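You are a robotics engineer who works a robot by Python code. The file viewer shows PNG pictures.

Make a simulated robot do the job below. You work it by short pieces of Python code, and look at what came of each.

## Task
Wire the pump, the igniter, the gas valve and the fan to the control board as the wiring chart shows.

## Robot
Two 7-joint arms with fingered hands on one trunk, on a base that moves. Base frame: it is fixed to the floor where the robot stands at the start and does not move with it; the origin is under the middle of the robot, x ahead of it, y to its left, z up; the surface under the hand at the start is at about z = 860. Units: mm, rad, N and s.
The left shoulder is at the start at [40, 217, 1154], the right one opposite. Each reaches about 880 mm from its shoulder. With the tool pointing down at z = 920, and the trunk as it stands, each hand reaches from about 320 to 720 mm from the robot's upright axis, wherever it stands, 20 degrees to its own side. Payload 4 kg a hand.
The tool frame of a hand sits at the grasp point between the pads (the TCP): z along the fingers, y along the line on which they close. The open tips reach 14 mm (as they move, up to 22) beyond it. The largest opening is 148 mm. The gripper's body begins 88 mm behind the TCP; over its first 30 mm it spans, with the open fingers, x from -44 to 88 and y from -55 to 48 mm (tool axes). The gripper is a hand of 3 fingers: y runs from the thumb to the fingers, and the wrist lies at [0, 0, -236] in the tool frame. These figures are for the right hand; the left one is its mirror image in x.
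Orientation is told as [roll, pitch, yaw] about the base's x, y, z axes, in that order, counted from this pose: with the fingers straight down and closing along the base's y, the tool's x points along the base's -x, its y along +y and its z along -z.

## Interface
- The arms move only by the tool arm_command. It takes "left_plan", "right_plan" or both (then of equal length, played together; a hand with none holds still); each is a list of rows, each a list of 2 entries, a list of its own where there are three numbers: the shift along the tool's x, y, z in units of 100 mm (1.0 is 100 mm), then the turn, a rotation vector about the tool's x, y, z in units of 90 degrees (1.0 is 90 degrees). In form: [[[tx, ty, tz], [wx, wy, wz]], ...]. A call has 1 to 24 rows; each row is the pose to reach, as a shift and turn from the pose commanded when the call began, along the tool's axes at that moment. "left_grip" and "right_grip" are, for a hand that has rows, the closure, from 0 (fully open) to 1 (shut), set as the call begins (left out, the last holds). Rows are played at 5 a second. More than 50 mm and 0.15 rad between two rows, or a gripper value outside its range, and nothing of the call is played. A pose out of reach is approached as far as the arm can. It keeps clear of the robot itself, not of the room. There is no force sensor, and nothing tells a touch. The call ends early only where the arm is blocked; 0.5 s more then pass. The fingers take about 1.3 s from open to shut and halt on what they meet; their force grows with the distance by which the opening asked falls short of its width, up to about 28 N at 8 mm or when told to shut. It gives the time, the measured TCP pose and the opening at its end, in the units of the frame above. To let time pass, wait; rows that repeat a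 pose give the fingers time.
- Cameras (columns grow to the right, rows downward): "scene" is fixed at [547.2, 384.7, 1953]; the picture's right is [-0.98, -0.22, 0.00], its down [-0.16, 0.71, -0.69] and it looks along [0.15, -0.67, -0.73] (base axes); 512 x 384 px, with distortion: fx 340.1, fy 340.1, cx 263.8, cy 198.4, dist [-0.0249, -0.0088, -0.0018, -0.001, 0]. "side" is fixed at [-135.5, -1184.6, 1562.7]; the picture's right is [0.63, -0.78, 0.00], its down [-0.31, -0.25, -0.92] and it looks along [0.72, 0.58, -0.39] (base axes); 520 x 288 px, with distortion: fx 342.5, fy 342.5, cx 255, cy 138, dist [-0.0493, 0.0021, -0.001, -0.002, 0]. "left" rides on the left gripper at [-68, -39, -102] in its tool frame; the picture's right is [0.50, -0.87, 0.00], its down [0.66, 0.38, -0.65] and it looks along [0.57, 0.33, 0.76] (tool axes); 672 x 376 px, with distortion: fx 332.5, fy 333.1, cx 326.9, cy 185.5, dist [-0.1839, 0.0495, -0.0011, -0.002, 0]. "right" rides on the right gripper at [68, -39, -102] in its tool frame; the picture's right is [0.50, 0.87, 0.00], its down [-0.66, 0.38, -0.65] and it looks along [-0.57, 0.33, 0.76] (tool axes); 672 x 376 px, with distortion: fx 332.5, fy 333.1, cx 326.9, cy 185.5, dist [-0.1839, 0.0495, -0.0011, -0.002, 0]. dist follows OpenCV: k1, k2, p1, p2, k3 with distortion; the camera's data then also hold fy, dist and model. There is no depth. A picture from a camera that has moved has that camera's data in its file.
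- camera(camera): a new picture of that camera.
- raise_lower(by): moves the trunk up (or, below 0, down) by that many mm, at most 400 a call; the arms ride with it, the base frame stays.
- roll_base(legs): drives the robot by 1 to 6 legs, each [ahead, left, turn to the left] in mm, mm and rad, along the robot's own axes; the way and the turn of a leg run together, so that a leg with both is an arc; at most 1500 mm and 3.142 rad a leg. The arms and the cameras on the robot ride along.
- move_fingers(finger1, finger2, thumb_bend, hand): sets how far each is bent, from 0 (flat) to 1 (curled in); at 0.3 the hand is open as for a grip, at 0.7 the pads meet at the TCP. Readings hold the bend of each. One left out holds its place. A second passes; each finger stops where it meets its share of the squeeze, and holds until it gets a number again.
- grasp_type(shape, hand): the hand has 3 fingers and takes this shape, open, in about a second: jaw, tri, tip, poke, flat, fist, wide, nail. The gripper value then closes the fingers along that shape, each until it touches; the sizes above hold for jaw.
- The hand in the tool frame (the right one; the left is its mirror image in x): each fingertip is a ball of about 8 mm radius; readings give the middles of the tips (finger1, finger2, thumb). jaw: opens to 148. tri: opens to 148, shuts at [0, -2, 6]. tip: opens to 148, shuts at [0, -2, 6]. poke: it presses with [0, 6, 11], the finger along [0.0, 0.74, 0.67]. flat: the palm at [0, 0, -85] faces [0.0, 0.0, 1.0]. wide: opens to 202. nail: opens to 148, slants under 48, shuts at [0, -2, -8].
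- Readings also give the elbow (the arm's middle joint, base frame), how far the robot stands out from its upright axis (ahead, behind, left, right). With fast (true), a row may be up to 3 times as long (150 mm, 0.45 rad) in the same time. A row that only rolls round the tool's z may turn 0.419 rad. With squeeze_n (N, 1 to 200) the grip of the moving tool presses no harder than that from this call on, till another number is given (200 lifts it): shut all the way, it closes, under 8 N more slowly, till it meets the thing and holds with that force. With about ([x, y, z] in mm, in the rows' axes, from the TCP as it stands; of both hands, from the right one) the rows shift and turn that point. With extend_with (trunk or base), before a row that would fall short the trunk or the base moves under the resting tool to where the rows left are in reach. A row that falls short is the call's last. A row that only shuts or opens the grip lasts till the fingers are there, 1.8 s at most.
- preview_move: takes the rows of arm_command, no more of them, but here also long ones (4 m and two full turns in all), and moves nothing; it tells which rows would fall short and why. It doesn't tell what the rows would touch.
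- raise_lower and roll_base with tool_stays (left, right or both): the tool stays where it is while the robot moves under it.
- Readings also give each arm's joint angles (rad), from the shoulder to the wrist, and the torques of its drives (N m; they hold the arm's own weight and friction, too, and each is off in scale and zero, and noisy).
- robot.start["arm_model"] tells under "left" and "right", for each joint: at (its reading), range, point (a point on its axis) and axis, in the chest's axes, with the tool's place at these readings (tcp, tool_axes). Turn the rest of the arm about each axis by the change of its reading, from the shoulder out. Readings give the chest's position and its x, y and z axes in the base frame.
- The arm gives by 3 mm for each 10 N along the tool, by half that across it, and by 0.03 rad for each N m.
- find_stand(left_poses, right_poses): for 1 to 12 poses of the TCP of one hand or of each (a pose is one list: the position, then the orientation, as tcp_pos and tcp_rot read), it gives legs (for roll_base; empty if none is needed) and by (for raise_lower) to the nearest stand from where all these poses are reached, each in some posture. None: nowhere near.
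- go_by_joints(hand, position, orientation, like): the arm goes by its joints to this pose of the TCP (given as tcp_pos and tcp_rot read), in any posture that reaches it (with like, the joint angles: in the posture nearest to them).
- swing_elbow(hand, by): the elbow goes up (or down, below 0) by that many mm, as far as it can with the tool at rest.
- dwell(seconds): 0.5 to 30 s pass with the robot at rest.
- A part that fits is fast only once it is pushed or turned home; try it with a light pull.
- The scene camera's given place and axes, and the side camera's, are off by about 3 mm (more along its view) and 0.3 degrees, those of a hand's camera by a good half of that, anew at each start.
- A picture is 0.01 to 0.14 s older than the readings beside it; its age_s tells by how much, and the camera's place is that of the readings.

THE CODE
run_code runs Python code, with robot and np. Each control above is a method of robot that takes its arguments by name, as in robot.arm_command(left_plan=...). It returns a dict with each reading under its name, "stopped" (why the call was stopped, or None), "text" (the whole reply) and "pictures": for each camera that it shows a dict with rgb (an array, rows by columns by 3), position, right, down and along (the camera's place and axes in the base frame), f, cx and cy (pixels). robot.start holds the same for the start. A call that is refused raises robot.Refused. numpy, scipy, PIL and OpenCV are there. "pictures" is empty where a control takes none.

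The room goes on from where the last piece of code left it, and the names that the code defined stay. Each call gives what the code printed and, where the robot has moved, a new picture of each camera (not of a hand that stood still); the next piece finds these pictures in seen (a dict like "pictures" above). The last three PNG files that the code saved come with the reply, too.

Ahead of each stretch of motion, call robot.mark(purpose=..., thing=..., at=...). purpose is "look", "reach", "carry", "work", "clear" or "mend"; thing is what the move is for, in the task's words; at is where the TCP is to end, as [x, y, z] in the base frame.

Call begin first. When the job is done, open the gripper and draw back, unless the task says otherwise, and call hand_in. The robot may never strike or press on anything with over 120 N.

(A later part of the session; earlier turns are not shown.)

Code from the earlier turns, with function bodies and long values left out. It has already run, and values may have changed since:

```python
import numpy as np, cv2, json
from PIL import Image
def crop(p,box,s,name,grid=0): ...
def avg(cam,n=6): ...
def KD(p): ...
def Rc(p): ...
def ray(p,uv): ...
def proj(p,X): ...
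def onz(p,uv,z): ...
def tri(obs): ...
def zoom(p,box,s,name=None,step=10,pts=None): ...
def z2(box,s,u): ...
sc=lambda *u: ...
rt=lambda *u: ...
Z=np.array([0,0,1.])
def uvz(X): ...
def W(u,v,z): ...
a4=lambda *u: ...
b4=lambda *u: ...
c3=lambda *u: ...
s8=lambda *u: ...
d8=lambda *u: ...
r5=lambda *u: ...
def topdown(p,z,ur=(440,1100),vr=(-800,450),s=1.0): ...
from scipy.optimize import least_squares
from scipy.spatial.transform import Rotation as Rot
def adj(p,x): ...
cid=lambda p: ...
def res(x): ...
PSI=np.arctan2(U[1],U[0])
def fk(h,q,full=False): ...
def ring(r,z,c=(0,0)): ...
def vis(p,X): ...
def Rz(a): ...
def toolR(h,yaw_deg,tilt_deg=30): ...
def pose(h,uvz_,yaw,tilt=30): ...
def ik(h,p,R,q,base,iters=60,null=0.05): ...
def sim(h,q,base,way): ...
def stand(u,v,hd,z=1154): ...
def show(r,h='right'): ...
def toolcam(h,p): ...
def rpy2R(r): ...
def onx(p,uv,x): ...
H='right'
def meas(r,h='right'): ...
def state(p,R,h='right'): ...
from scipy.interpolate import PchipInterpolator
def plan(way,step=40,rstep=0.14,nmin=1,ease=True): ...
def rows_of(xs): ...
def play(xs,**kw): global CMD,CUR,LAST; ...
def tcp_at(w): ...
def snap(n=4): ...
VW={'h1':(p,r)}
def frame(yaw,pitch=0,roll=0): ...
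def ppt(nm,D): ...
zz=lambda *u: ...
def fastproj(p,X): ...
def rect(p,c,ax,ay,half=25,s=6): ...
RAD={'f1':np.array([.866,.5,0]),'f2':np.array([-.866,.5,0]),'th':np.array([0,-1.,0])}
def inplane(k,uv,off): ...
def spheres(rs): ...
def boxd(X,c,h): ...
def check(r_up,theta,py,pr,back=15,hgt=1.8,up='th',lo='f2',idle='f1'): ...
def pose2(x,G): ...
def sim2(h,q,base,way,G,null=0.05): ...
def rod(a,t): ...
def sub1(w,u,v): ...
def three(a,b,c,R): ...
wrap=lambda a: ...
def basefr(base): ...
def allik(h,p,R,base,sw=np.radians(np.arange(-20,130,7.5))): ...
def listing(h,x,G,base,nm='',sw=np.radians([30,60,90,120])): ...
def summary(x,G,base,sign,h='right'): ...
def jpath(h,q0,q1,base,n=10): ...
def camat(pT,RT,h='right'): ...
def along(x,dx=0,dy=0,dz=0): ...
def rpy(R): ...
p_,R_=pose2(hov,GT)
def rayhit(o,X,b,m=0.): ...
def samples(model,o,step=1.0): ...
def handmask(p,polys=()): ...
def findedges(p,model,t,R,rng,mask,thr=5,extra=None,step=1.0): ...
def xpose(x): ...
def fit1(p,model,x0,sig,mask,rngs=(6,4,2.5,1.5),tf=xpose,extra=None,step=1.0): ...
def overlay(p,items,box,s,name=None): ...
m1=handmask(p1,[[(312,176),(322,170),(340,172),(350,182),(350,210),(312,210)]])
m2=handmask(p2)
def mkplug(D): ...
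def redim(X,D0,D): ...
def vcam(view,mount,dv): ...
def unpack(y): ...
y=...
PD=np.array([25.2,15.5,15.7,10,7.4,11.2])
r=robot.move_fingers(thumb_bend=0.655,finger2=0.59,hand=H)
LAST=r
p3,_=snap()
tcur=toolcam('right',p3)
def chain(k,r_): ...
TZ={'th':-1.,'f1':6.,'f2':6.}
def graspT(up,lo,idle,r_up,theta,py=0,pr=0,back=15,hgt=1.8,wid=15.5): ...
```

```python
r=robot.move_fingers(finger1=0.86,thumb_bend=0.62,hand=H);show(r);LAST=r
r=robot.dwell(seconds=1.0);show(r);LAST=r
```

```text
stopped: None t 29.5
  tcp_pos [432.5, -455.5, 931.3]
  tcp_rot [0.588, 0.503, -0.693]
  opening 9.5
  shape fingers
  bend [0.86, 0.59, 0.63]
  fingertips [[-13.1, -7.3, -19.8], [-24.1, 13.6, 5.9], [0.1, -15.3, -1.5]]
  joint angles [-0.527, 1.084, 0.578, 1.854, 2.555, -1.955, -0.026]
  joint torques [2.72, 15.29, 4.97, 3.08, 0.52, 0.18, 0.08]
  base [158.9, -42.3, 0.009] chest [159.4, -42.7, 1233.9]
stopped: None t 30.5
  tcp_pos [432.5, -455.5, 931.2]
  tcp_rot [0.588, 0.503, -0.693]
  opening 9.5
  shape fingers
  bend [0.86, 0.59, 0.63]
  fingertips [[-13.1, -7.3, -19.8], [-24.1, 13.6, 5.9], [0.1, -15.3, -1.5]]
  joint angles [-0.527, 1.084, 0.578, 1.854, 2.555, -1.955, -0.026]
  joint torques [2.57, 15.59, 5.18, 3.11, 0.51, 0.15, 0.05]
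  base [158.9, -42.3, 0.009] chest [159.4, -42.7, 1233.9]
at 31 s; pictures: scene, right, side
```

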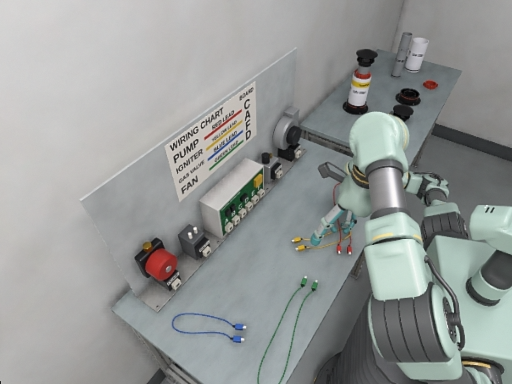

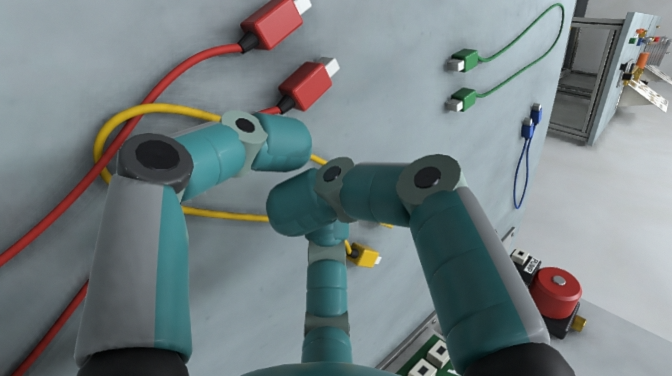

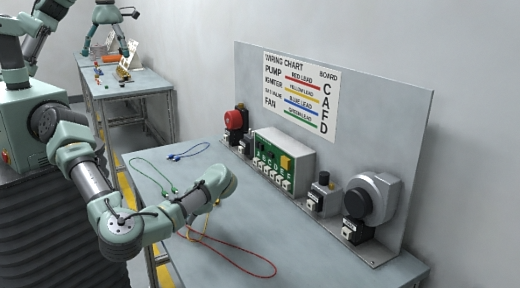

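```python
def clear(r_up,theta,py,pr,back,hgt,up='th',lo='f2',idle='f1'):
    t,R,r_lo=graspT(up,lo,idle,r_up,theta,py,pr,back,hgt);o={}
    sp=spheres({up:r_up+1.5,lo:r_lo+2.5,idle:None});nm=np.array([s[0][:2] for s in sp]);X=np.array([s[1] for s in sp]);ra=np.array([s[2] for s in sp])
    bd=lambda Y,c,h:np.linalg.norm(np.maximum(abs(Y-c)-h,0),axis=1)-ra
    Y=t+X@R.T;o['tab']=(Y[:,2]+7.9-ra).min()
    for sg,w in((1,'twL'),(-1,'twR')): o[w]=min(bd(Y,[-12.6,40*sg,0],[12.6,7.7,7.8]).min(),bd(Y,[-30,40*sg,0],[4,3,3]).min())
    o['own']=np.minimum(bd(Y,[-12.6,0,0],[12.6,7.7,7.8]),bd(Y,[-38,0,0],[12,3,3]))[nm==idle].min()
    o['hup']=(t+R@chain(up,r_up)[3])[2]+7.9;o['hlo']=(t+R@chain(lo,r_lo)[3])[2]+7.9
    X=np.array([s[1] for s in spheres({up:r_up,lo:r_lo,idle:None})]);Y=(t+X@R.T)@Rot.from_rotvec([np.pi/2,0,0]).as_matrix().T
    o['TAB']=(Y[:,2]+54.5-ra).min();o['HOUS']=min(bd(Y,[9.5,44*i,0],[9.5,15,12.5]).min() for i in range(-3,2));o['BRD']=(18-Y[:,0]-ra).min()
    o['P88']=min(bd(Y,[-12.6,-88,0],[12.6,7.8,7.7]).min(),bd(Y,[-33,-88,0],[8,3,3]).min())
    return {k:round(float(v),1) for k,v in o.items()}
res_=[]
for ru in (6,8,10,12,14,16):
  for th in (28,32,36,40,44):
    for py in (-4,-2,0,2):
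      for pr_ in (-6,-3,0):
        o=clear(ru,th,py,pr_,17,3);top=13-max(o['hup'],o['hlo'])
        res_.append((min(o['tab']+top+1.5,o['HOUS'],o['TAB']-5,o['P88']+2,o['BRD']-5)-.1*abs(py)-.1*abs(pr_),(ru,th,py,pr_),o))
res_.sort(key=lambda a:-a[0])
for a in res_[:12]:print(round(a[0],1),a[1],a[2])
```

```text
4.4 (6, 28, 0, -3) {'tab': 1.9, 'twL': -3.1, 'twR': -1.5, 'own': 9.8, 'hup': 11.7, 'hlo': 10.1, 'TAB': 9.8, 'HOUS': 5.1, 'BRD': 9.9, 'P88': 7.0}
4.2 (8, 28, -2, 0) {'tab': 0.8, 'twL': -3.3, 'twR': -0.9, 'own': 9.6, 'hup': 10.9, 'hlo': 10.9, 'TAB': 10.9, 'HOUS': 4.6, 'BRD': 9.6, 'P88': 8.0}
4.0 (8, 28, -4, 0) {'tab': 0.8, 'twL': -1.9, 'twR': -1.1, 'own': 9.6, 'hup': 10.9, 'hlo': 10.9, 'TAB': 9.9, 'HOUS': 5.3, 'BRD': 10.6, 'P88': 7.8}
3.9 (6, 28, 0, 0) {'tab': 0.3, 'twL': -3.5, 'twR': -0.3, 'own': 9.6, 'hup': 10.9, 'hlo': 10.9, 'TAB': 12.0, 'HOUS': 6.8, 'BRD': 9.9, 'P88': 8.6}
3.7 (6, 28, -2, 0) {'tab': 0.3, 'twL': -2.1, 'twR': -0.5, 'own': 9.6, 'hup': 10.9, 'hlo': 10.9, 'TAB': 11.0, 'HOUS': 7.6, 'BRD': 10.9, 'P88': 8.3}
3.6 (6, 28, 2, 0) {'tab': 0.3, 'twL': -4.9, 'twR': -0.0, 'own': 9.6, 'hup': 10.9, 'hlo': 10.9, 'TAB': 13.0, 'HOUS': 6.1, 'BRD': 8.8, 'P88': 8.9}
3.6 (8, 28, 0, 0) {'tab': 0.8, 'twL': -4.7, 'twR': -0.7, 'own': 9.6, 'hup': 10.9, 'hlo': 10.9, 'TAB': 11.8, 'HOUS': 3.9, 'BRD': 8.6, 'P88': 8.2}
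3.5 (6, 28, -4, 0) {'tab': 0.3, 'twL': -0.8, 'twR': -0.6, 'own': 9.5, 'hup': 10.9, 'hlo': 10.9, 'TAB': 10.1, 'HOUS': 8.2, 'BRD': 12.0, 'P88': 8.1}
3.4 (6, 28, -2, -3) {'tab': 1.9, 'twL': -1.8, 'twR': -1.7, 'own': 9.8, 'hup': 11.7, 'hlo': 10.1, 'TAB': 8.9, 'HOUS': 5.9, 'BRD': 10.9, 'P88': 6.9}
3.4 (6, 28, 2, -3) {'tab': 1.9, 'twL': -4.4, 'twR': -1.2, 'own': 9.9, 'hup': 11.7, 'hlo': 10.1, 'TAB': 10.8, 'HOUS': 4.4, 'BRD': 8.9, 'P88': 7.2}
3.3 (8, 32, 0, 0) {'tab': -0.3, 'twL': -4.8, 'twR': -1.0, 'own': 9.2, 'hup': 10.9, 'hlo': 10.9, 'TAB': 11.8, 'HOUS': 5.3, 'BRD': 11.9, 'P88': 13.2}
3.3 (16, 44, 0, 0) {'tab': -0.3, 'twL': -8.7, 'twR': -0.8, 'own': 6.4, 'hup': 10.9, 'hlo': 10.9, 'TAB': 12.5, 'HOUS': 3.5, 'BRD': 21.5, 'P88': 1.8}
at 31 s; pictures: none, as the robot has not moved
```

```python
GP=(6.5,30,-2,-1,17,3);print(clear(*GP))
t_,R_g,r_lo=graspT('th','f2','f1',*GP);GT=(t_,R_g);print(r_lo)
CMD=[p_,R_];G=GT
def state2(p,R,G,yawref=None):
    Rp=R@G[1].T;o=p-Rp@G[0];e=Rot.from_matrix(Rz(-PSI)@Rp).as_euler('xyz');x=np.r_[uvz(o),np.degrees([e[2],e[0],-e[1]])]
    if yawref is not None: x[3]=yawref+(x[3]-yawref+180)%360-180
    return x
YAW=118
def plan(way,step=40,rstep=0.13,nmin=1,ease=True):
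    P_=np.array([state2(*CMD,G,YAW)]+[list(w)+[0]*(6-len(w)) for w in way],float)
    seg=np.maximum(np.linalg.norm(np.diff(P_[:,:3],axis=0),axis=1)/step,np.radians(np.linalg.norm(np.diff(P_[:,3:],axis=0),axis=1))/rstep)+1e-6
    t=np.r_[0,np.cumsum(seg)];f=PchipInterpolator(t,P_,axis=0)
    ts=np.linspace(0,t[-1],300);ps=[pose2(x,G) for x in f(ts)]
    d=[max(np.linalg.norm(b[0]-a[0])/step,Rot.from_matrix(a[1].T@b[1]).magnitude()/rstep) for a,b in zip(ps[:-1],ps[1:])]
    s=np.r_[0,np.cumsum(d)]+np.arange(300)*1e-9;n=max(nmin,int(np.ceil(s[-1]-1e-4)));k=np.linspace(0,1,n+1)[1:]
    if ease and 4<=n<=22: w=np.r_[.5,np.ones(n-1),.6,.3];k=np.cumsum(w)/w.sum()
    return [f(np.interp(x*s[-1],s,ts)) for x in k]
def rows_of(xs):
    rows=[];prev=np.zeros(3)
    for x in xs:
        p,R=pose2(x,G);rv=Rot.from_matrix(CMD[1].T@R).as_rotvec();a=np.linalg.norm(rv)
        if a>1e-6:
            alt=rv*(a-2*np.pi)/a
            if np.linalg.norm(alt-prev)<np.linalg.norm(rv-prev):rv=alt
        prev=rv;rows.append([(CMD[1].T@(p-CMD[0])/100).tolist(),(rv/(np.pi/2)).tolist()])
    return rows
def play(xs,**kw):
    global CMD,LAST,YAW
    for i in range(0,len(xs),24):
        part=xs[i:i+24];r=robot.arm_command(right_plan=rows_of(part),**kw);LAST=r
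        if r['stopped']:
            print('STOPPED',r['stopped']);print(r['text']);CMD=list(meas(r));YAW=state2(*CMD,G,part[len(part)//2][3])[3];return r
        CMD=list(pose2(part[-1],G));YAW=part[-1][3]
    print('cmd',xs[-1],'meas',state2(*meas(r),G,YAW),'\n  q',r['right_joint angles'],'elbow',uvz(np.array(r['right_elbow'])).round(),'tips',r['right_fingertips'],'t',r['time_s']);return r
def fing(**k):
    global LAST
    r=robot.move_fingers(hand=H,**k);LAST=r;print('bend',r['right_bend'],'tips',r['right_fingertips'],r['stopped']);return r
def mark(purpose,thing,x): robot.mark(purpose=purpose,thing=thing,at=pose2(list(x)+[0]*(6-len(x)),G)[0].round(1).tolist())
XP=np.array([547.3,-215.6,868.8,118.5,0,0])
mark('reach','red lead, first plug',XP)
fing(finger1=0.92,thumb_bend=0.675,finger2=0.565)
xs=plan([along(XP,-14,1.5,19)],step=15);print(len(xs));r=play(xs)
```

```text
{'tab': 0.4, 'twL': -2.4, 'twR': -1.2, 'own': 9.5, 'hup': 11.2, 'hlo': 10.6, 'TAB': 10.2, 'HOUS': 7.0, 'BRD': 12.2, 'P88': 10.1}
26.942093335838774
bend [0.92, 0.56, 0.68] tips [[-15.4, -9.0, -29.7], [-29.6, 16.6, 5.7], [-0.1, -7.0, -0.5]] None
6
cmd [ 552.66 -228.62  887.8   118.5     0.      0.  ] meas [ 553.7  -228.96  887.79  118.42    0.2    -0.15] 
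  q [-0.494, 0.894, 0.597, 2.115, 2.232, -2.002, -0.091] elbow [ 312. -471. 1034.] tips [[-15.4, -9.0, -29.7], [-29.6, 16.6, 5.7], [-0.1, -7.0, -0.5]] t 33.0
at 33 s; pictures: scene, right, side
```

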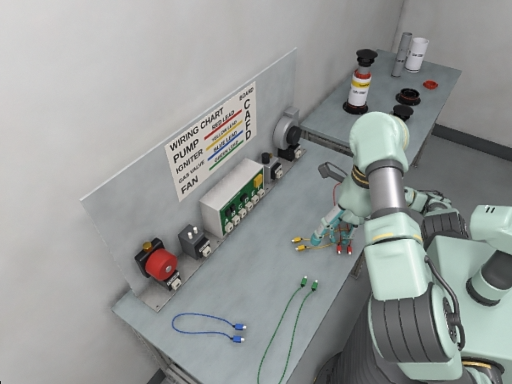

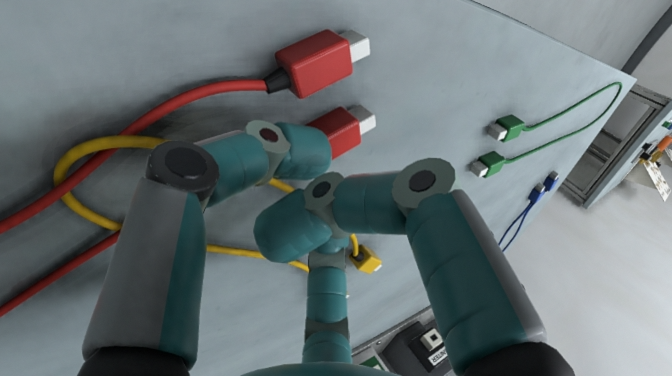

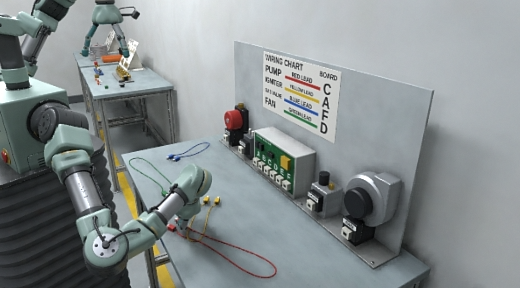

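```python
p4,_=snap();VW['h3']=(p4,LAST)
HP=[[(244,122),(262,117),(282,128),(294,146),(290,160),(262,186),(244,180)],[(302,186),(322,171),(342,171),(346,182),(346,230),(302,230)]]
m4=handmask(p4,HP)
views=[(VW['h1'],m1),(VW['h2'],m2),(VW['h3'],m4)];y=np.r_[y[:31],np.zeros(6)];NV=3
for rng in (5,4,3,2,1.5,1.5):
    D0,xs_,cs=unpack(y);D0=D0.copy();obs=[(j,k,)+findedges(cs[j],mkplug(D0),*xpose(xs_[k]),rng,views[j][1]) for j in range(NV) for k in range(2)]
    def f(y):
        D,xs_,cs=unpack(y);o=[]
        for j,k,X,e,n in obs:
            t,R=xpose(xs_[k]);r_=((fastproj(cs[j],t+redim(X,D0,D)@R.T)-e)*n).sum(1)/.5;c=max(1,rng/1.2);o+=list(np.sign(r_)*c*np.sqrt(np.log1p((r_/c)**2)))
        return np.r_[o,y[13:16]/1.5,y[16:19]/.003,np.concatenate([np.r_[y[19+6*j:22+6*j]/.5,y[22+6*j:25+6*j]/.0015] for j in range(NV)]),(y[12]-869)/3]
    s=least_squares(f,y,x_scale=np.r_[np.ones(13),np.tile([1,1,1,.003,.003,.003],NV+1)]);y=s.x
sd=np.sqrt(np.diag(np.linalg.inv(s.jac.T@s.jac)))
print(y[:6],sd[:6]);print(y[6:13],sd[6:13],np.hypot(*(y[6:8]-y[9:11])));print(y[13:].reshape(-1,6)*[1,1,1,57,57,57],np.std(s.fun))
D,xs_,cs=unpack(y)
SOCK=[dict(c=np.array([8.5,0,0]),h=np.array([8.5,14.8,12.4]),rho=0.8,crease=False),dict(c=np.zeros(3),h=np.array([0,6.75,4.35]),rho=0,flat=True)]
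xh=state2(*meas(LAST),G,YAW);th_,Rh=xpose(xh)
overlay(cs[2],[(mkplug(D),xpose(x),(0,255,0)) for x in xs_]+[(mkplug(D),(th_,Rh),(255,255,0)),(SOCK,(th_+Rh@[22,0,0],Rh@rod([1,0,0],-np.pi/2)),(255,0,255))],(230,15,450,235),5,'a.png')
```

```text
[25.35 15.33 15.73 10.04  7.46 11.3 ] [0.26 0.17 0.2  0.12 0.1  0.17]
[ 547.21 -215.13  118.55  512.01 -234.03  118.57  867.87] [0.52 0.95 0.28 0.74 0.87 0.23 1.48] 39.94906855014528
[[ 0.26  0.35 -0.93 -0.01  0.12 -0.01]
 [ 0.08 -0.1   0.1   0.02  0.   -0.  ]
 [-0.06 -0.07 -0.46 -0.01 -0.01 -0.  ]
 [-0.02  0.17  0.39  0.04  0.02  0.02]] 0.47748897662533313
at 33 s; pictures: a.png
```

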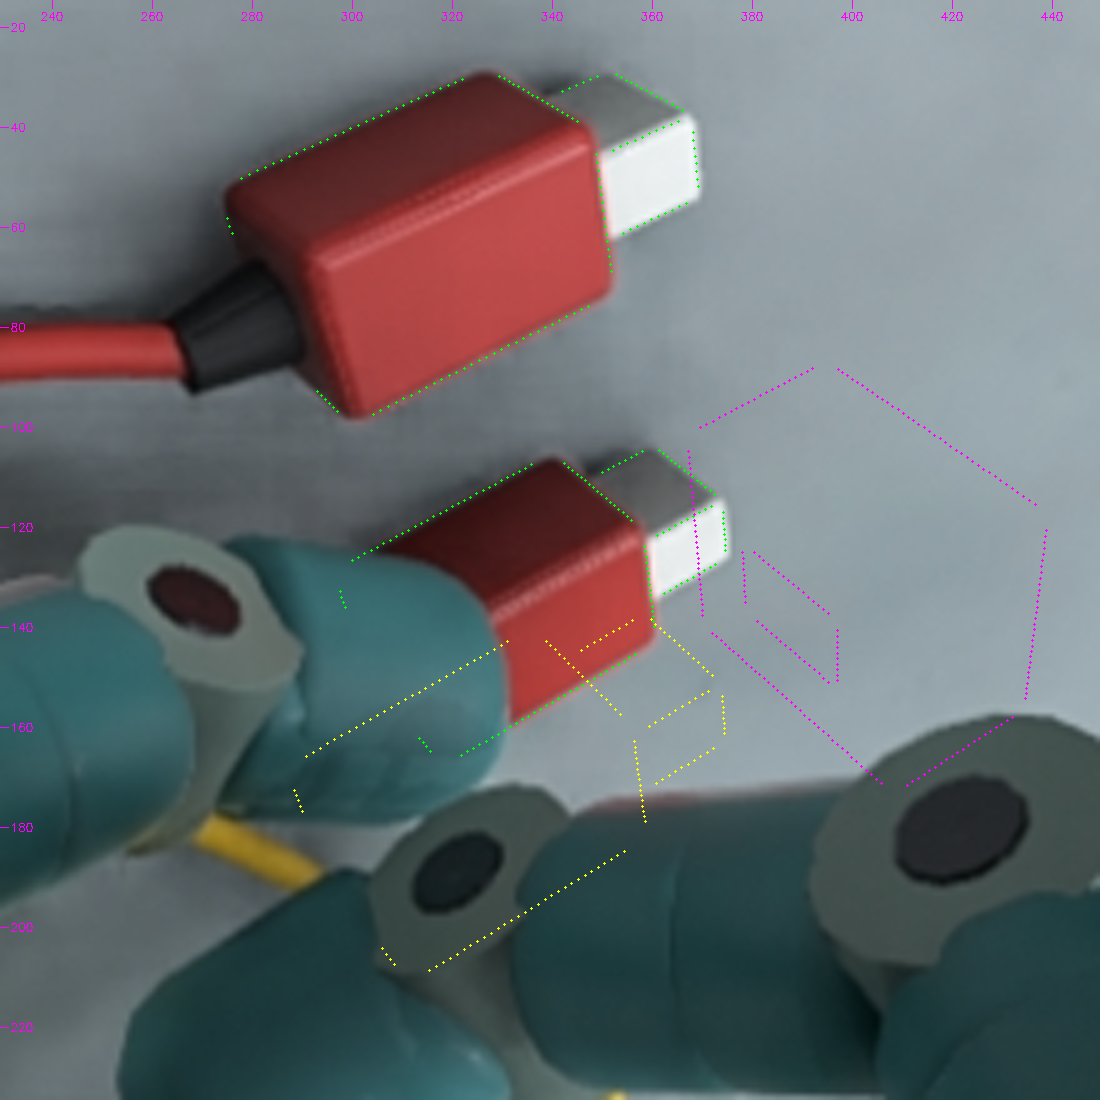

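```python
PD=np.array([25.35,15.35,15.7,10.04,7.46,11.3]);PLUG=mkplug(PD);MOUNT=y[13:19].copy()
XP=np.array([547.2,-215.1,867.9,118.55,0,0]);bias=np.array([.85,-.45,.3,0,0,0])
xs=plan([along(XP,-10,1.3,5)-bias,along(XP,0,1.3,0)-bias],step=8);r=play(xs)
pa,_=snap(2)
r=fing(finger2=0.68,thumb_bend=0.685);show(r)
pb,_=snap(2)
xh=state2(*meas(LAST),G,YAW)
Image.fromarray(np.hstack([overlay(q,[(PLUG,xpose(xh),(255,255,0))],(260,40,420,220),4.5) for q in(pa,pb)])).save('a.png')
```

```text
cmd [ 545.21 -215.27  867.6   118.55    0.      0.  ] meas [ 545.94 -214.77  867.59  118.65    0.28   -0.08] 
  q [-0.478, 0.843, 0.539, 2.135, 2.159, -1.984, -0.098] elbow [ 305. -460. 1018.] tips [[-15.4, -9.0, -29.7], [-29.6, 16.6, 5.7], [-0.1, -7.0, -0.5]] t 34.9
bend [0.92, 0.59, 0.67] tips [[-15.4, -9.0, -29.7], [-20.5, 14.3, 12.8], [-0.5, -3.0, -5.5]] None
stopped: None t 36.2
  tcp_pos [419.4, -415.0, 877.8]
  tcp_rot [0.528, 0.189, -0.563]
  opening 14.7
  shape fingers
  bend [0.92, 0.59, 0.67]
  fingertips [[-15.4, -9.0, -29.7], [-20.5, 14.3, 12.8], [-0.5, -3.0, -5.5]]
  joint angles [-0.482, 0.843, 0.552, 2.138, 2.162, -1.983, -0.101]
  joint torques [-0.49, 11.62, 2.73, 3.13, -0.2, -0.06, 0.12]
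  base [158.9, -42.3, 0.009] chest [158.3, -42.0, 1233.1]
at 37 s; pictures: scene, right, side, a.png
```

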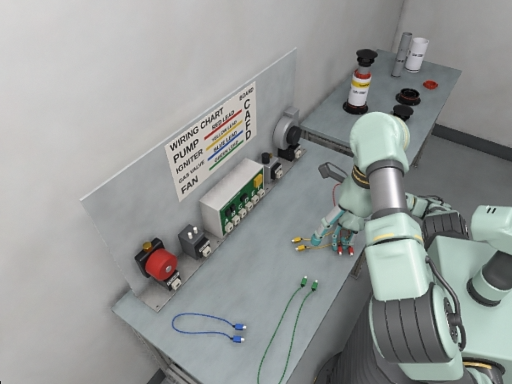

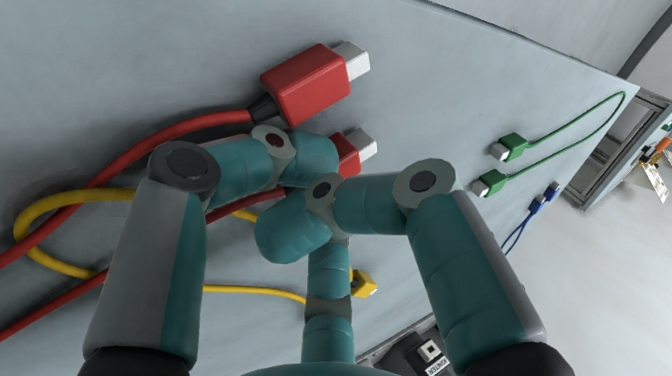

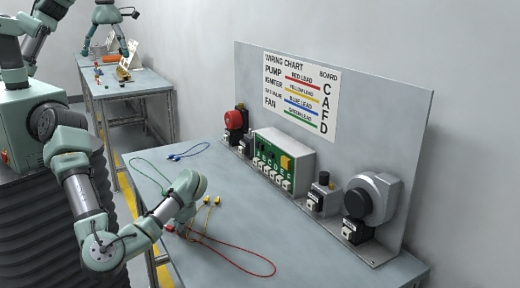

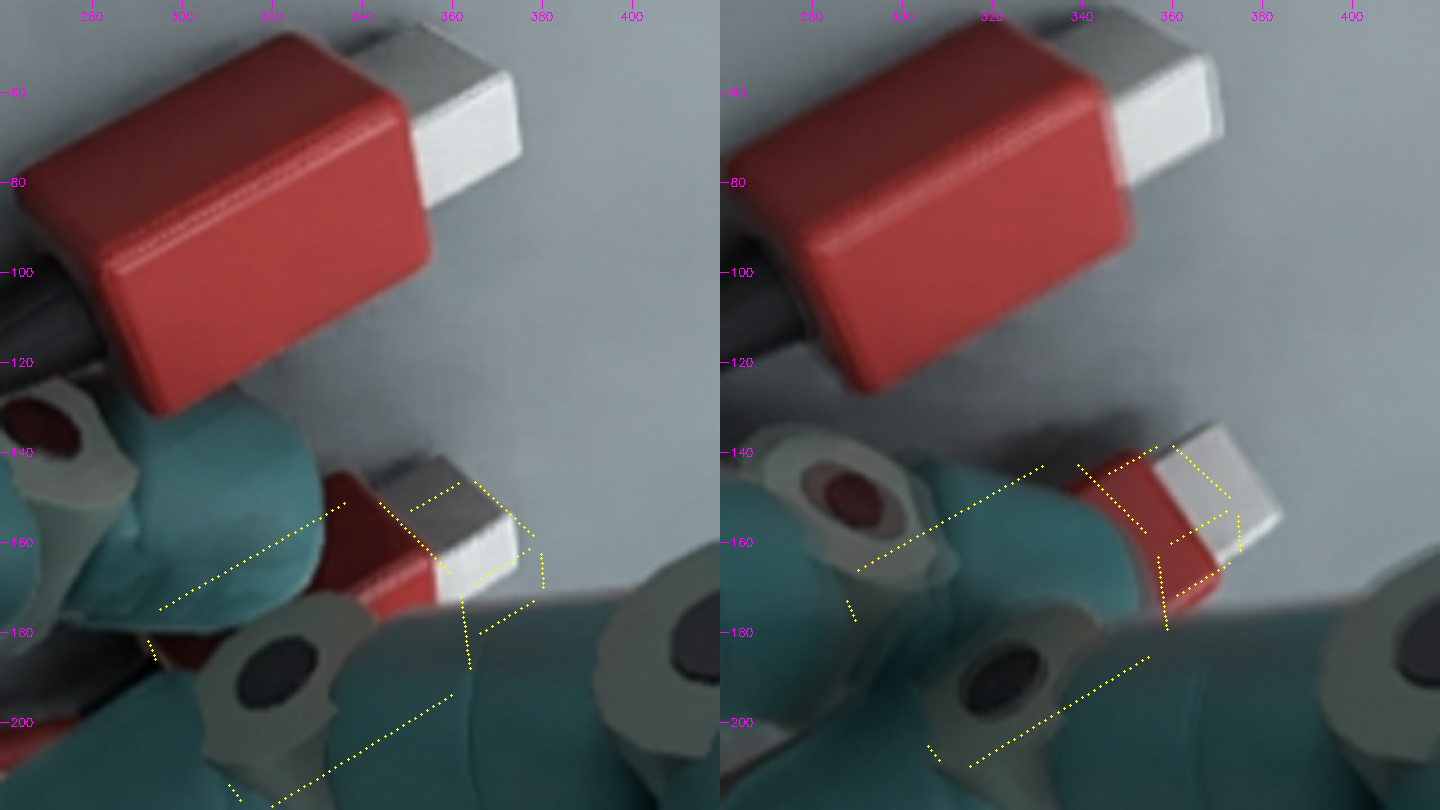

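```python
r=robot.dwell(seconds=0.5);LAST=r;show(r)
pc,_=snap(3)
zoom(pc,(240,90,420,260),7,'a.png',20,proj(toolcam('right',pc),r['right_fingertips']))
s_=avg('side',4);zoom(s_,(155,190,215,245),14,'b.png')
s_=avg('scene',4);zoom(s_,(318,215,368,265),16,'c.png')
```

```text
stopped: None t 40.4
  tcp_pos [419.1, -414.4, 875.4]
  tcp_rot [0.529, 0.19, -0.559]
  opening 21.3
  shape fingers
  bend [0.92, 0.63, 0.68]
  fingertips [[-15.4, -9.0, -29.7], [-10.1, 12.8, 11.9], [0.0, -9.4, 2.0]]
  joint angles [-0.482, 0.841, 0.548, 2.136, 2.161, -1.983, -0.105]
  joint torques [0.64, 11.93, 3.53, 4.1, 0.03, 0.01, 0.08]
  base [158.9, -42.3, 0.009] chest [158.7, -42.2, 1233.1]
at 40 s; pictures: scene, right, side, a.png, b.png, c.png
```

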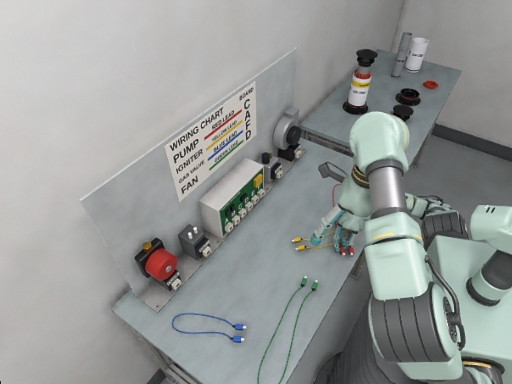

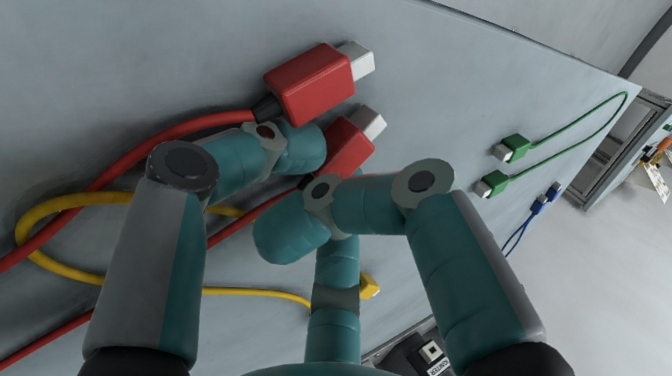

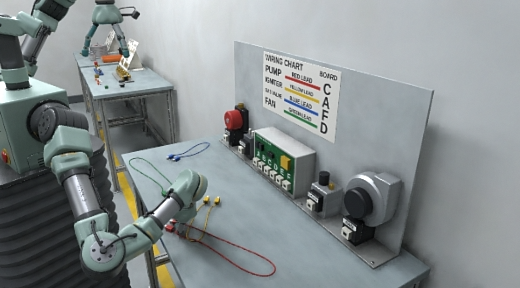

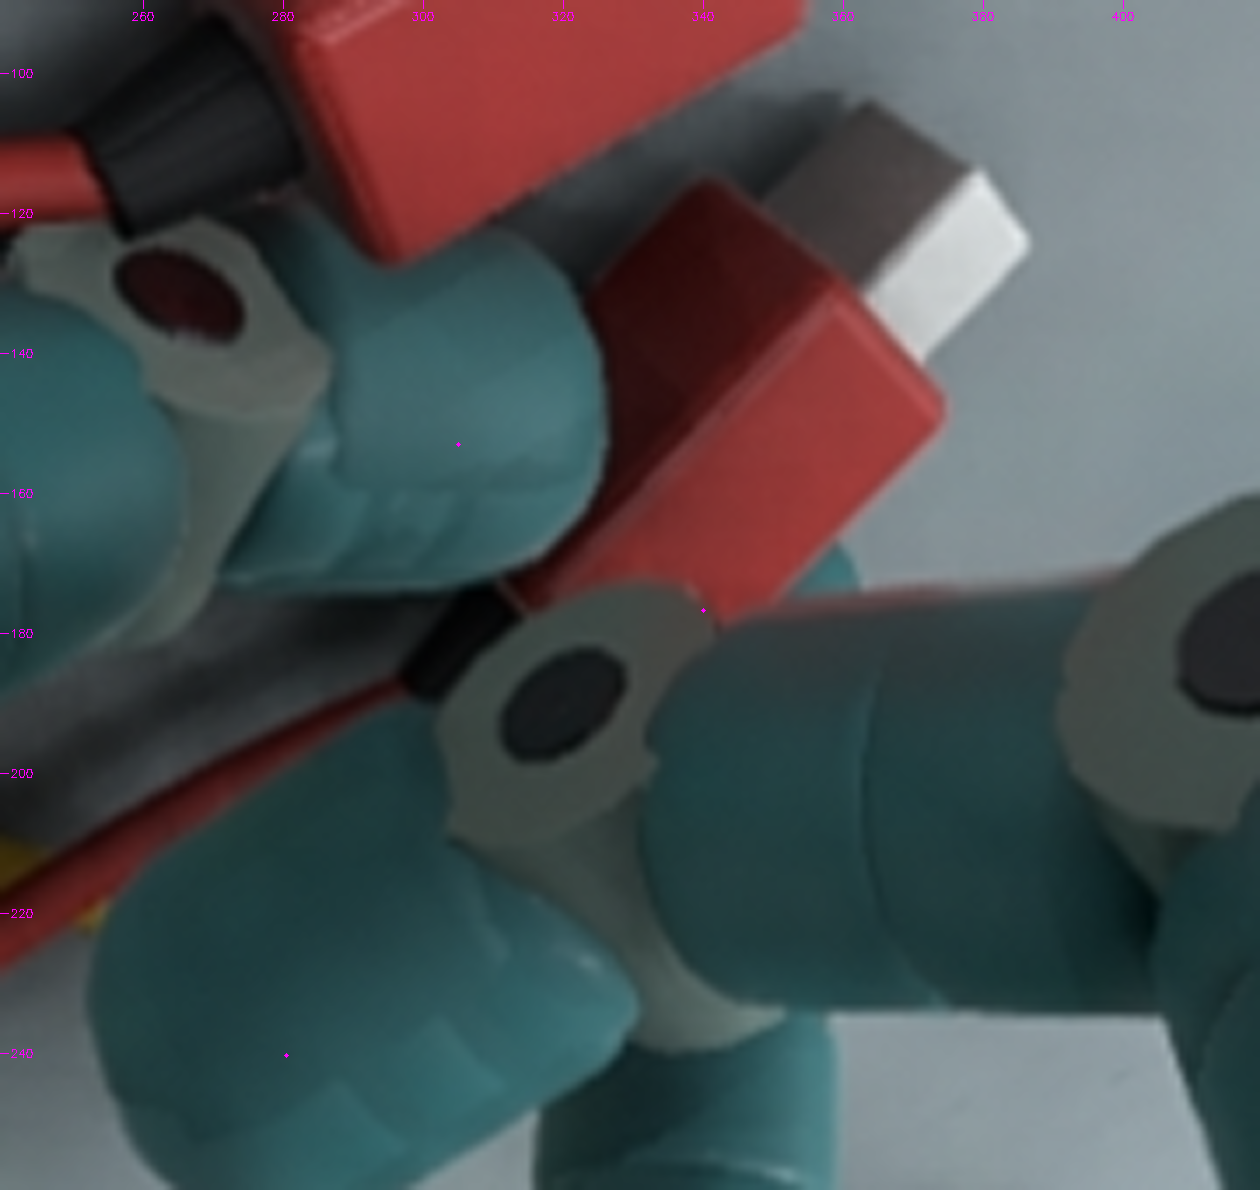

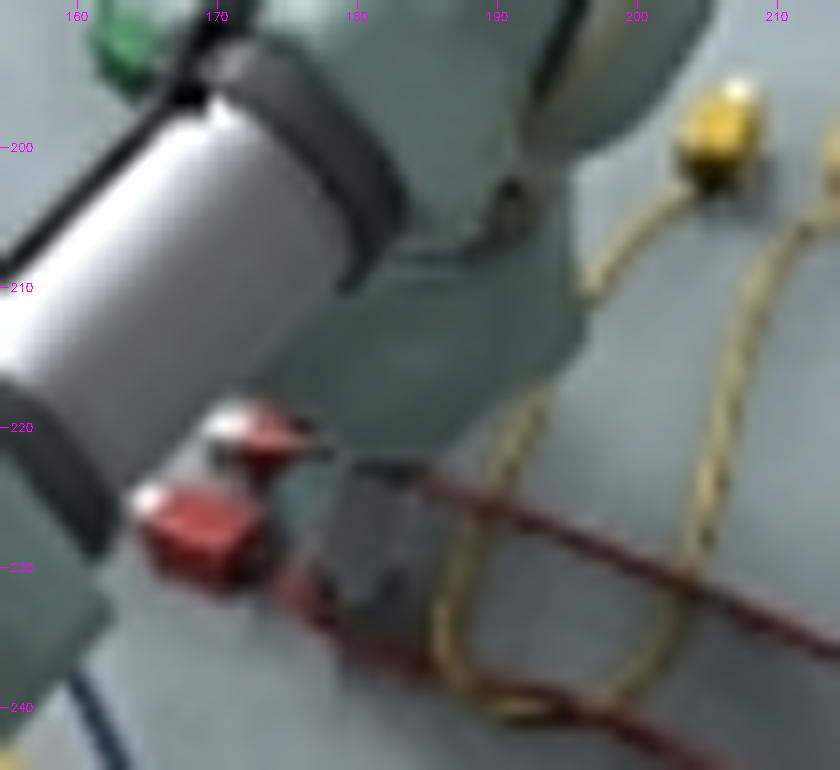

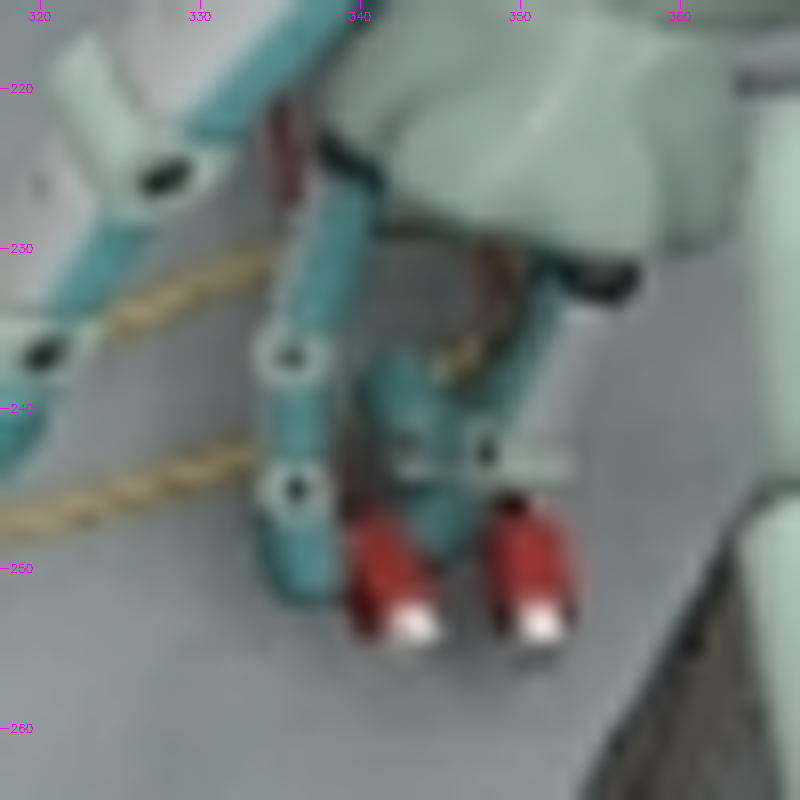

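```python
HP=[[(241,124),(268,119),(288,138),(286,152),(264,186),(241,180)],[(301,186),(322,171),(343,171),(346,182),(346,230),(301,230)],[(335,177),(400,169),(420,155),(460,155),(460,230),(335,230)],[(240,20),(375,20),(375,75),(356,95),(296,130),(240,130)]]
def camnow(p,r): return vcam((p,r),MOUNT,np.zeros(6))
def inhand(p,r,x0,polys,sig=(3,3,3,10,15,10),rngs=(8,6,4,2.5,1.5)):
    c=camnow(p,r);x,i=fit1(c,PLUG,x0,sig,handmask(p,polys),rngs,step=.6);return c,x,i
cc=camnow(pc,LAST)
zz=lambda *u:z2((240,90),7,u)
o={'tftl':zz(979,167),'tftr':zz(1032,241),'tfbl':zz(866,99),'bfbl':zz(708,172),'bftl':zz(840,288),'bftr':zz(951,408),'brtl':zz(522,603)}
s=least_squares(lambda x:np.concatenate([proj(cc,xpose(x)[0]+xpose(x)[1]@ppt(k,PD))[0]-uv for k,uv in o.items()]),XP);print(s.x,s.fun)
c,x,i=inhand(pc,LAST,s.x,HP,rngs=(3,2,1.5));print(x,i['n'],i['rms'],i['sd'])
pm,Rm=meas(LAST);t,R=xpose(x)
print('tips in plug frame',[(R.T@(pm+Rm@np.array(f)-t)) for f in LAST['right_fingertips']])
r=robot.dwell(seconds=1.0);LAST=r;print(r['time_s'],r['right_fingertips']);pd_,_=snap(2)
c2,x2,i=inhand(pd_,LAST,x,HP,rngs=(5,3,2,1.5));print(x2,i['n'],i['rms'])
Image.fromarray(np.hstack([overlay(q,[(PLUG,xpose(xx),(255,255,0))],(280,90,400,200),6) for q,xx in((c,x),(c2,x2))])).save('a.png')
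```

```text
[ 531.57 -213.74  866.69  143.68   -6.75    0.35] [-0.91  1.18 -0.59  0.58  0.34 -0.46 -0.74 -1.33 -0.24 -0.93  1.38  0.99  0.77 -0.02]
[ 530.77 -215.13  868.08  142.36   -6.38   -1.77] 129 0.33 [0.2  0.37 0.35 0.54 0.61 0.46]
tips in plug frame [array([-47.53,  17.  ,  25.72]), array([-19.93, -11.29,  -0.21]), array([-21.58,  14.89,   1.96])]
41.4 [[-15.4, -9.0, -29.7], [-10.1, 12.8, 11.9], [0.1, -9.7, 2.1]]
[ 530.12 -215.71  868.71  143.39   -6.41   -2.03] 128 0.37
at 41 s; pictures: scene, side, a.png
```

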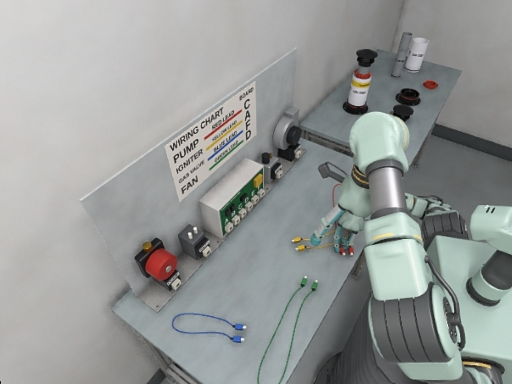

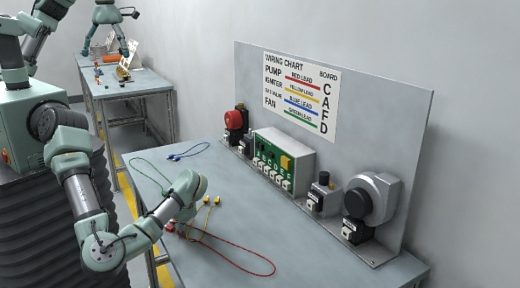

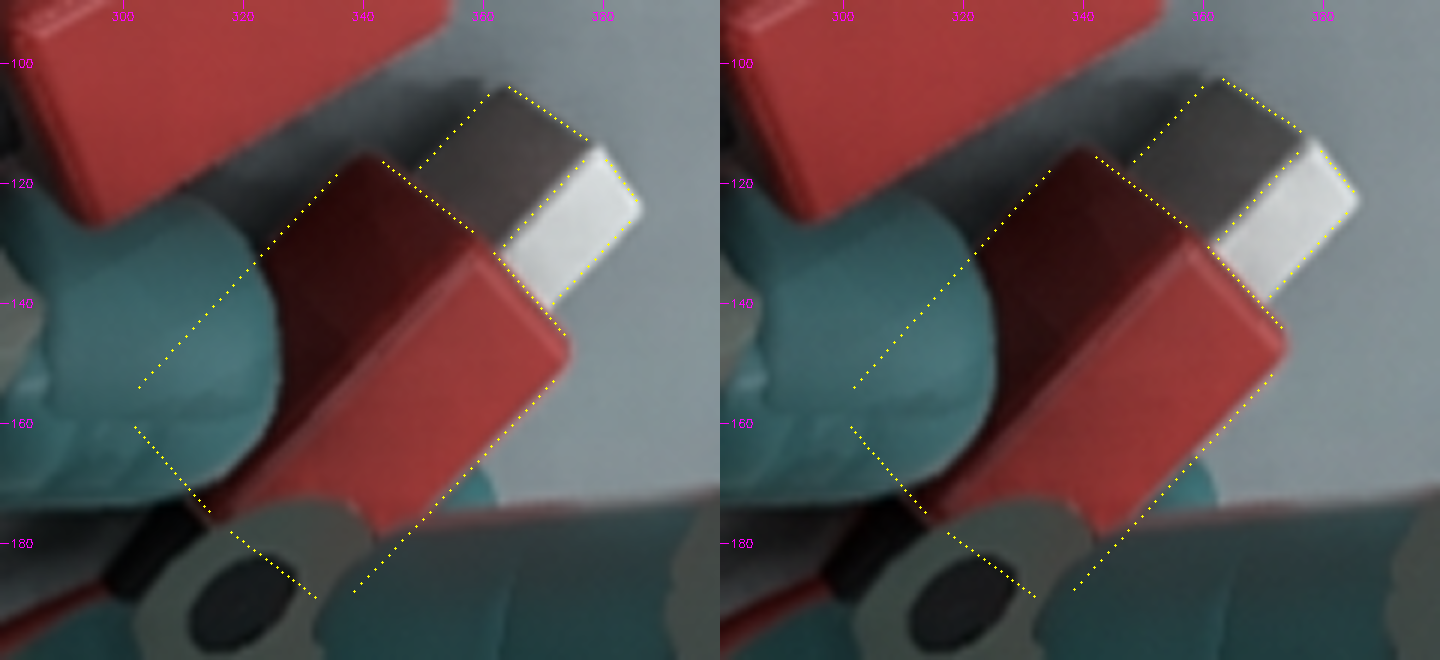

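```python
def Gfrom(x,r):
    pm,Rm=meas(r);t,R=xpose(x);return (R.T@(pm-t),R.T@Rm)
def clearG(G,r_up=9.5,r_lo=16,roll=90):
    sp=spheres({'th':r_up,'f2':r_lo,'f1':None});nm=np.array([s[0] for s in sp]);X=np.array([s[1] for s in sp]);ra=np.array([s[2] for s in sp])
    Y=(G[0]+X@G[1].T)@rod([1,0,0],np.radians(roll)).T
    bd=lambda c,h:np.linalg.norm(np.maximum(abs(Y-c)-h,0),axis=1)-ra
    o={'TAB':Y[:,2]+54.5-ra,'HOUS':np.min([bd([9.5,44*i,0],[9.5,15,12.5]) for i in range(-3,2)],0),'BRD':18-Y[:,0]-ra,'P88':np.minimum(bd([-12.6,-88,0],[12.6,7.8,7.7]),bd([-33,-88,0],[8,3,3]))}
    print({k:(round(float(v.min()),1),str(nm[v.argmin()])) for k,v in o.items()},'wrist',Y[nm=='wrist'][0].round(),'cam',Y[nm=='cam'][0].round())
G=Gfrom(x,LAST);clearG(G);YAW=142
x0=state2(*CMD,G,YAW);print(x0)
st=stand(163,18,21.3,1234)
for nm,xx in [('lift',along(x0,0,0,60)),('mid',(700,-170,990,70,45)),('pre',(870,-137,935,0,90)),('C',(935,-137,915,0,90))]: print('  ',nm,summary(list(xx),G,st,-1))
xs=plan([along(x0,0,0,30),(560,-205,960,130,10),(700,-160,990,60,55),(860,-137,935,0,90),(935,-137,915,0,90)],rstep=.145,step=48)
print(len(xs));print(robot.preview_move(right_plan=rows_of(xs[:24]))['text'])
```

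```text
{'TAB': (25.3, 'f20'), 'HOUS': (-4.0, 'f10'), 'BRD': (9.9, 'cam'), 'P88': (4.5, 'f10')} wrist [-114. -214.   74.] cam [ -12. -104.  103.]
[ 530.66 -214.33  865.61  142.57   -6.19   -1.73]
   lift 45:2.6,-2.6,0.4 z983 | 60:2.3,-2.1,0.1 z1035 | 75:2.2,-1.7,-0.1 z1095 | 90:2.2,-1.4,-0.3 z1160 | 105:2.2,-1.1,-0.5 z1225 | 120:2.2,-0.8,-0.7 z1286 q4=2.21
   mid 45:2.8,-2.7,2.1 z1066 | 60:2.6,-2.3,1.7 z1108 | 75:2.6,-2.0,1.4 z1156 | 90:2.6,-1.7,1.2 z1209 | 105:2.7,-1.5,1.0 z1261 q4=1.59
   pre 15:2.0,-1.7,2.0 z959 | 30:2.1,-1.5,1.9 z974 | 45:2.2,-1.3,1.8 z997 | 60:2.4,-1.1,1.6 z1028 | 75:2.7,-0.9,1.4 z1063 | 120:-2.5,-0.8,0.7 z1174 q4=1.25
   C 15:2.0,-1.6,1.7 z1018 | 30:2.2,-1.5,1.6 z1026 | 45:2.4,-1.4,1.5 z1038 | 60:2.6,-1.3,1.4 z1054 | 105:-2.8,-1.1,1.0 z1114 | 120:-2.5,-1.1,0.9 z1133 q4=0.74
24
every row is in reach
right fingertips at the last pose, as now bent (base frame): [[767.0, -475.0, 932.0], [803.0, -461.0, 903.0], [800.0, -462.0, 930.0]]
at 41 s; pictures: scene, side
```

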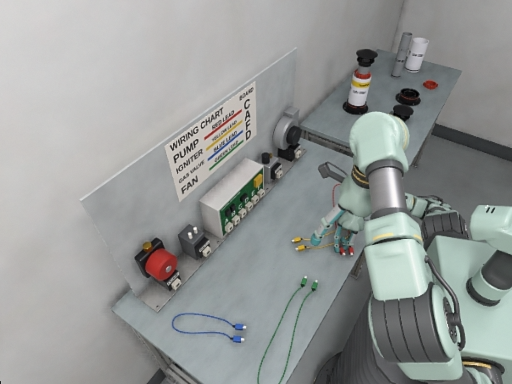

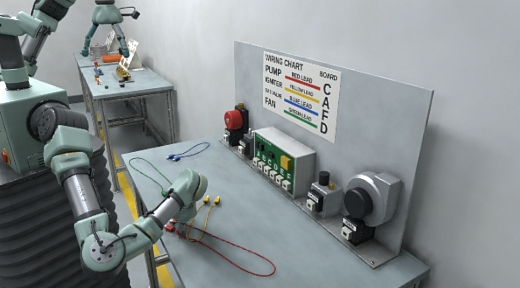

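```python
mark('carry','red lead, first plug to board socket C',(935,-137,915,0,90))
xs=plan([along(x0,0,0,45)],step=12);r=play(xs)
pe,_=snap(2);xg=state2(*meas(LAST),G,YAW)
HP=HP[:3]
c,x,i=inhand(pe,LAST,xg,HP);print(xg,x,i['n'],i['rms'],i['sd'])
overlay(c,[(PLUG,xpose(x),(255,255,0))],(260,70,420,220),6,'a.png')
```

```text
cmd [ 530.66 -214.33  910.61  142.57   -6.19   -1.73] meas [ 531.15 -215.12  911.36  142.64   -6.1    -1.72] 
  q [-0.524, 0.944, 0.628, 2.201, 2.264, -1.962, -0.016] elbow [ 320. -483. 1049.] tips [[-15.4, -9.0, -29.7], [-10.9, 12.0, 12.7], [0.1, -9.7, 2.1]] t 43.0
[ 531.15 -215.12  911.36  142.64   -6.1    -1.72] [ 533.06 -213.11  909.81  138.94   -6.56   -2.55] 128 0.32 [0.2  0.35 0.33 0.56 0.6  0.45]
at 43 s; pictures: scene, right, side, a.png
```

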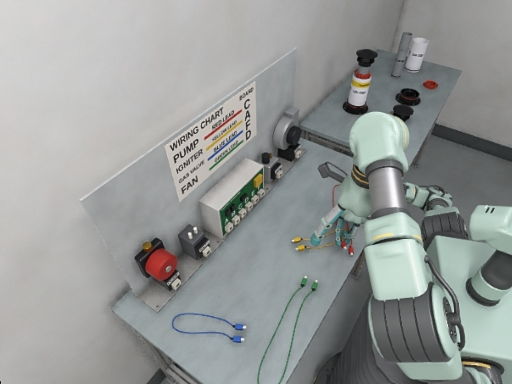

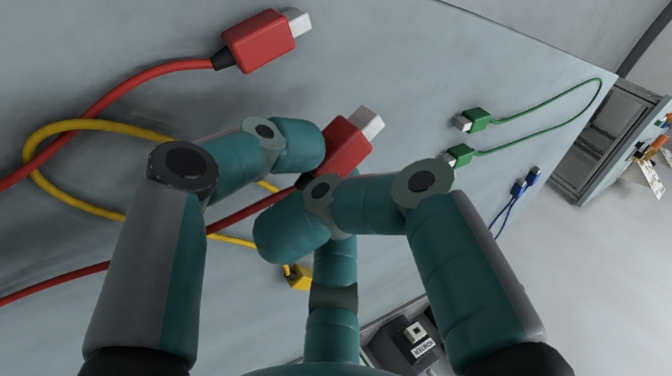

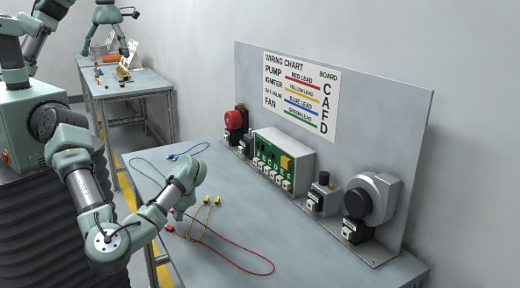

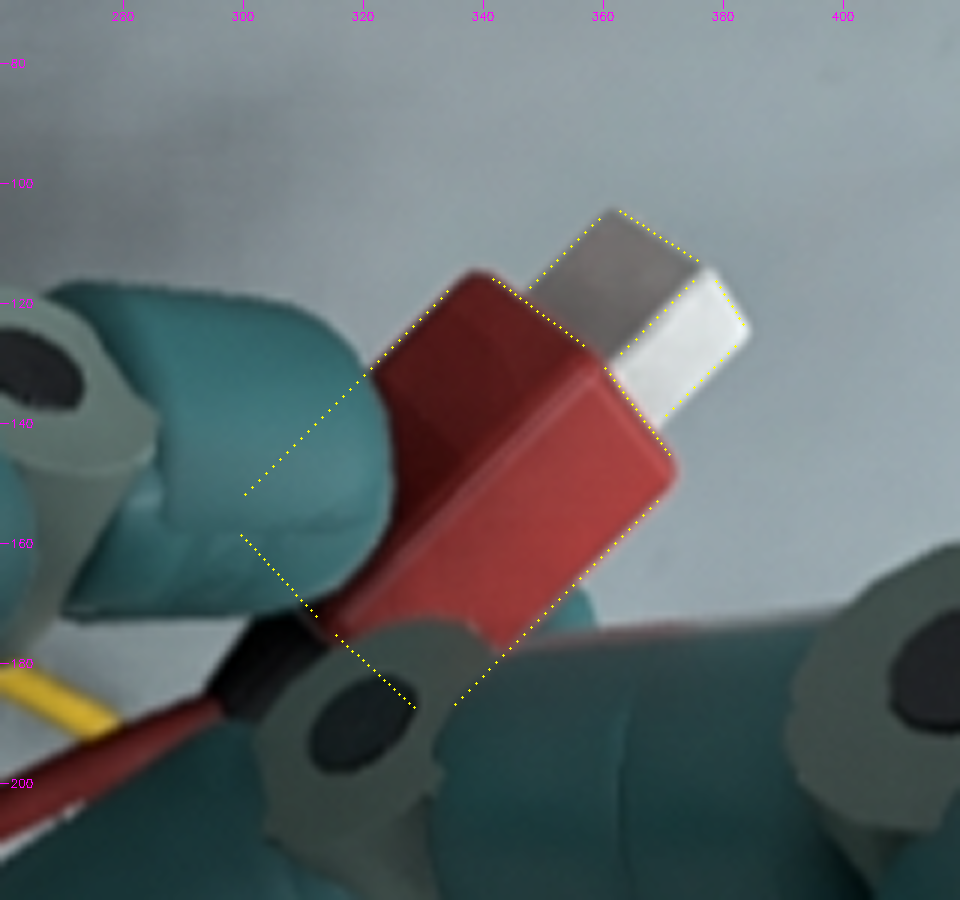

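```python
G=Gfrom(x,LAST);clearG(G);YAW=139
xs=plan([(580,-200,975,120,12),(720,-160,990,55,58),(880,-137,920,0,90)],rstep=.14,step=45);print(len(xs))
pv=robot.preview_move(right_plan=rows_of(xs[:24]));print(pv['text'])
if 'every row' in pv['text']:
    r=play(xs)
    pf,_=snap(3);xg=state2(*meas(LAST),G,YAW);c,x,i=inhand(pf,LAST,xg,HP);print(xg,x,i['n'],i['rms'],i['sd'])
    VW['c1']=(pf,LAST)
    overlay(c,[(PLUG,xpose(x),(255,255,0)),(SOCK,xpose([935,-137,915,0,0,0]),(255,0,255))],(280,10,500,200),5,'a.png')
```

```text
{'TAB': (23.8, 'f20'), 'HOUS': (-1.4, 'f10'), 'BRD': (15.5, 'f10'), 'P88': (5.5, 'f10')} wrist [-123. -213.   68.] cam [ -20. -106.  104.]
24
every row is in reach
right fingertips at the last pose, as now bent (base frame): [[714.0, -455.0, 936.0], [752.0, -441.0, 910.0], [748.0, -443.0, 936.0]]
cmd [ 880. -137.  920.   -0.   90.    0.] meas [ 879.46 -137.05  920.88   -0.24   90.04   -0.01] 
  q [0.339, 0.902, -0.23, 1.22, 2.484, -1.016, 1.478] elbow [ 481. -395. 1023.] tips [[-15.4, -9.0, -29.7], [-12.3, 11.7, 13.6], [0.1, -9.7, 2.1]] t 49.4
[ 879.46 -137.05  920.88   -0.24   90.04   -0.01] [ 878.55 -136.28  921.29    1.4    92.29   -0.47] 129 0.3 [0.1  0.33 0.32 0.57 0.65 0.54]
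at 49 s; pictures: scene, right, side, a.png
```

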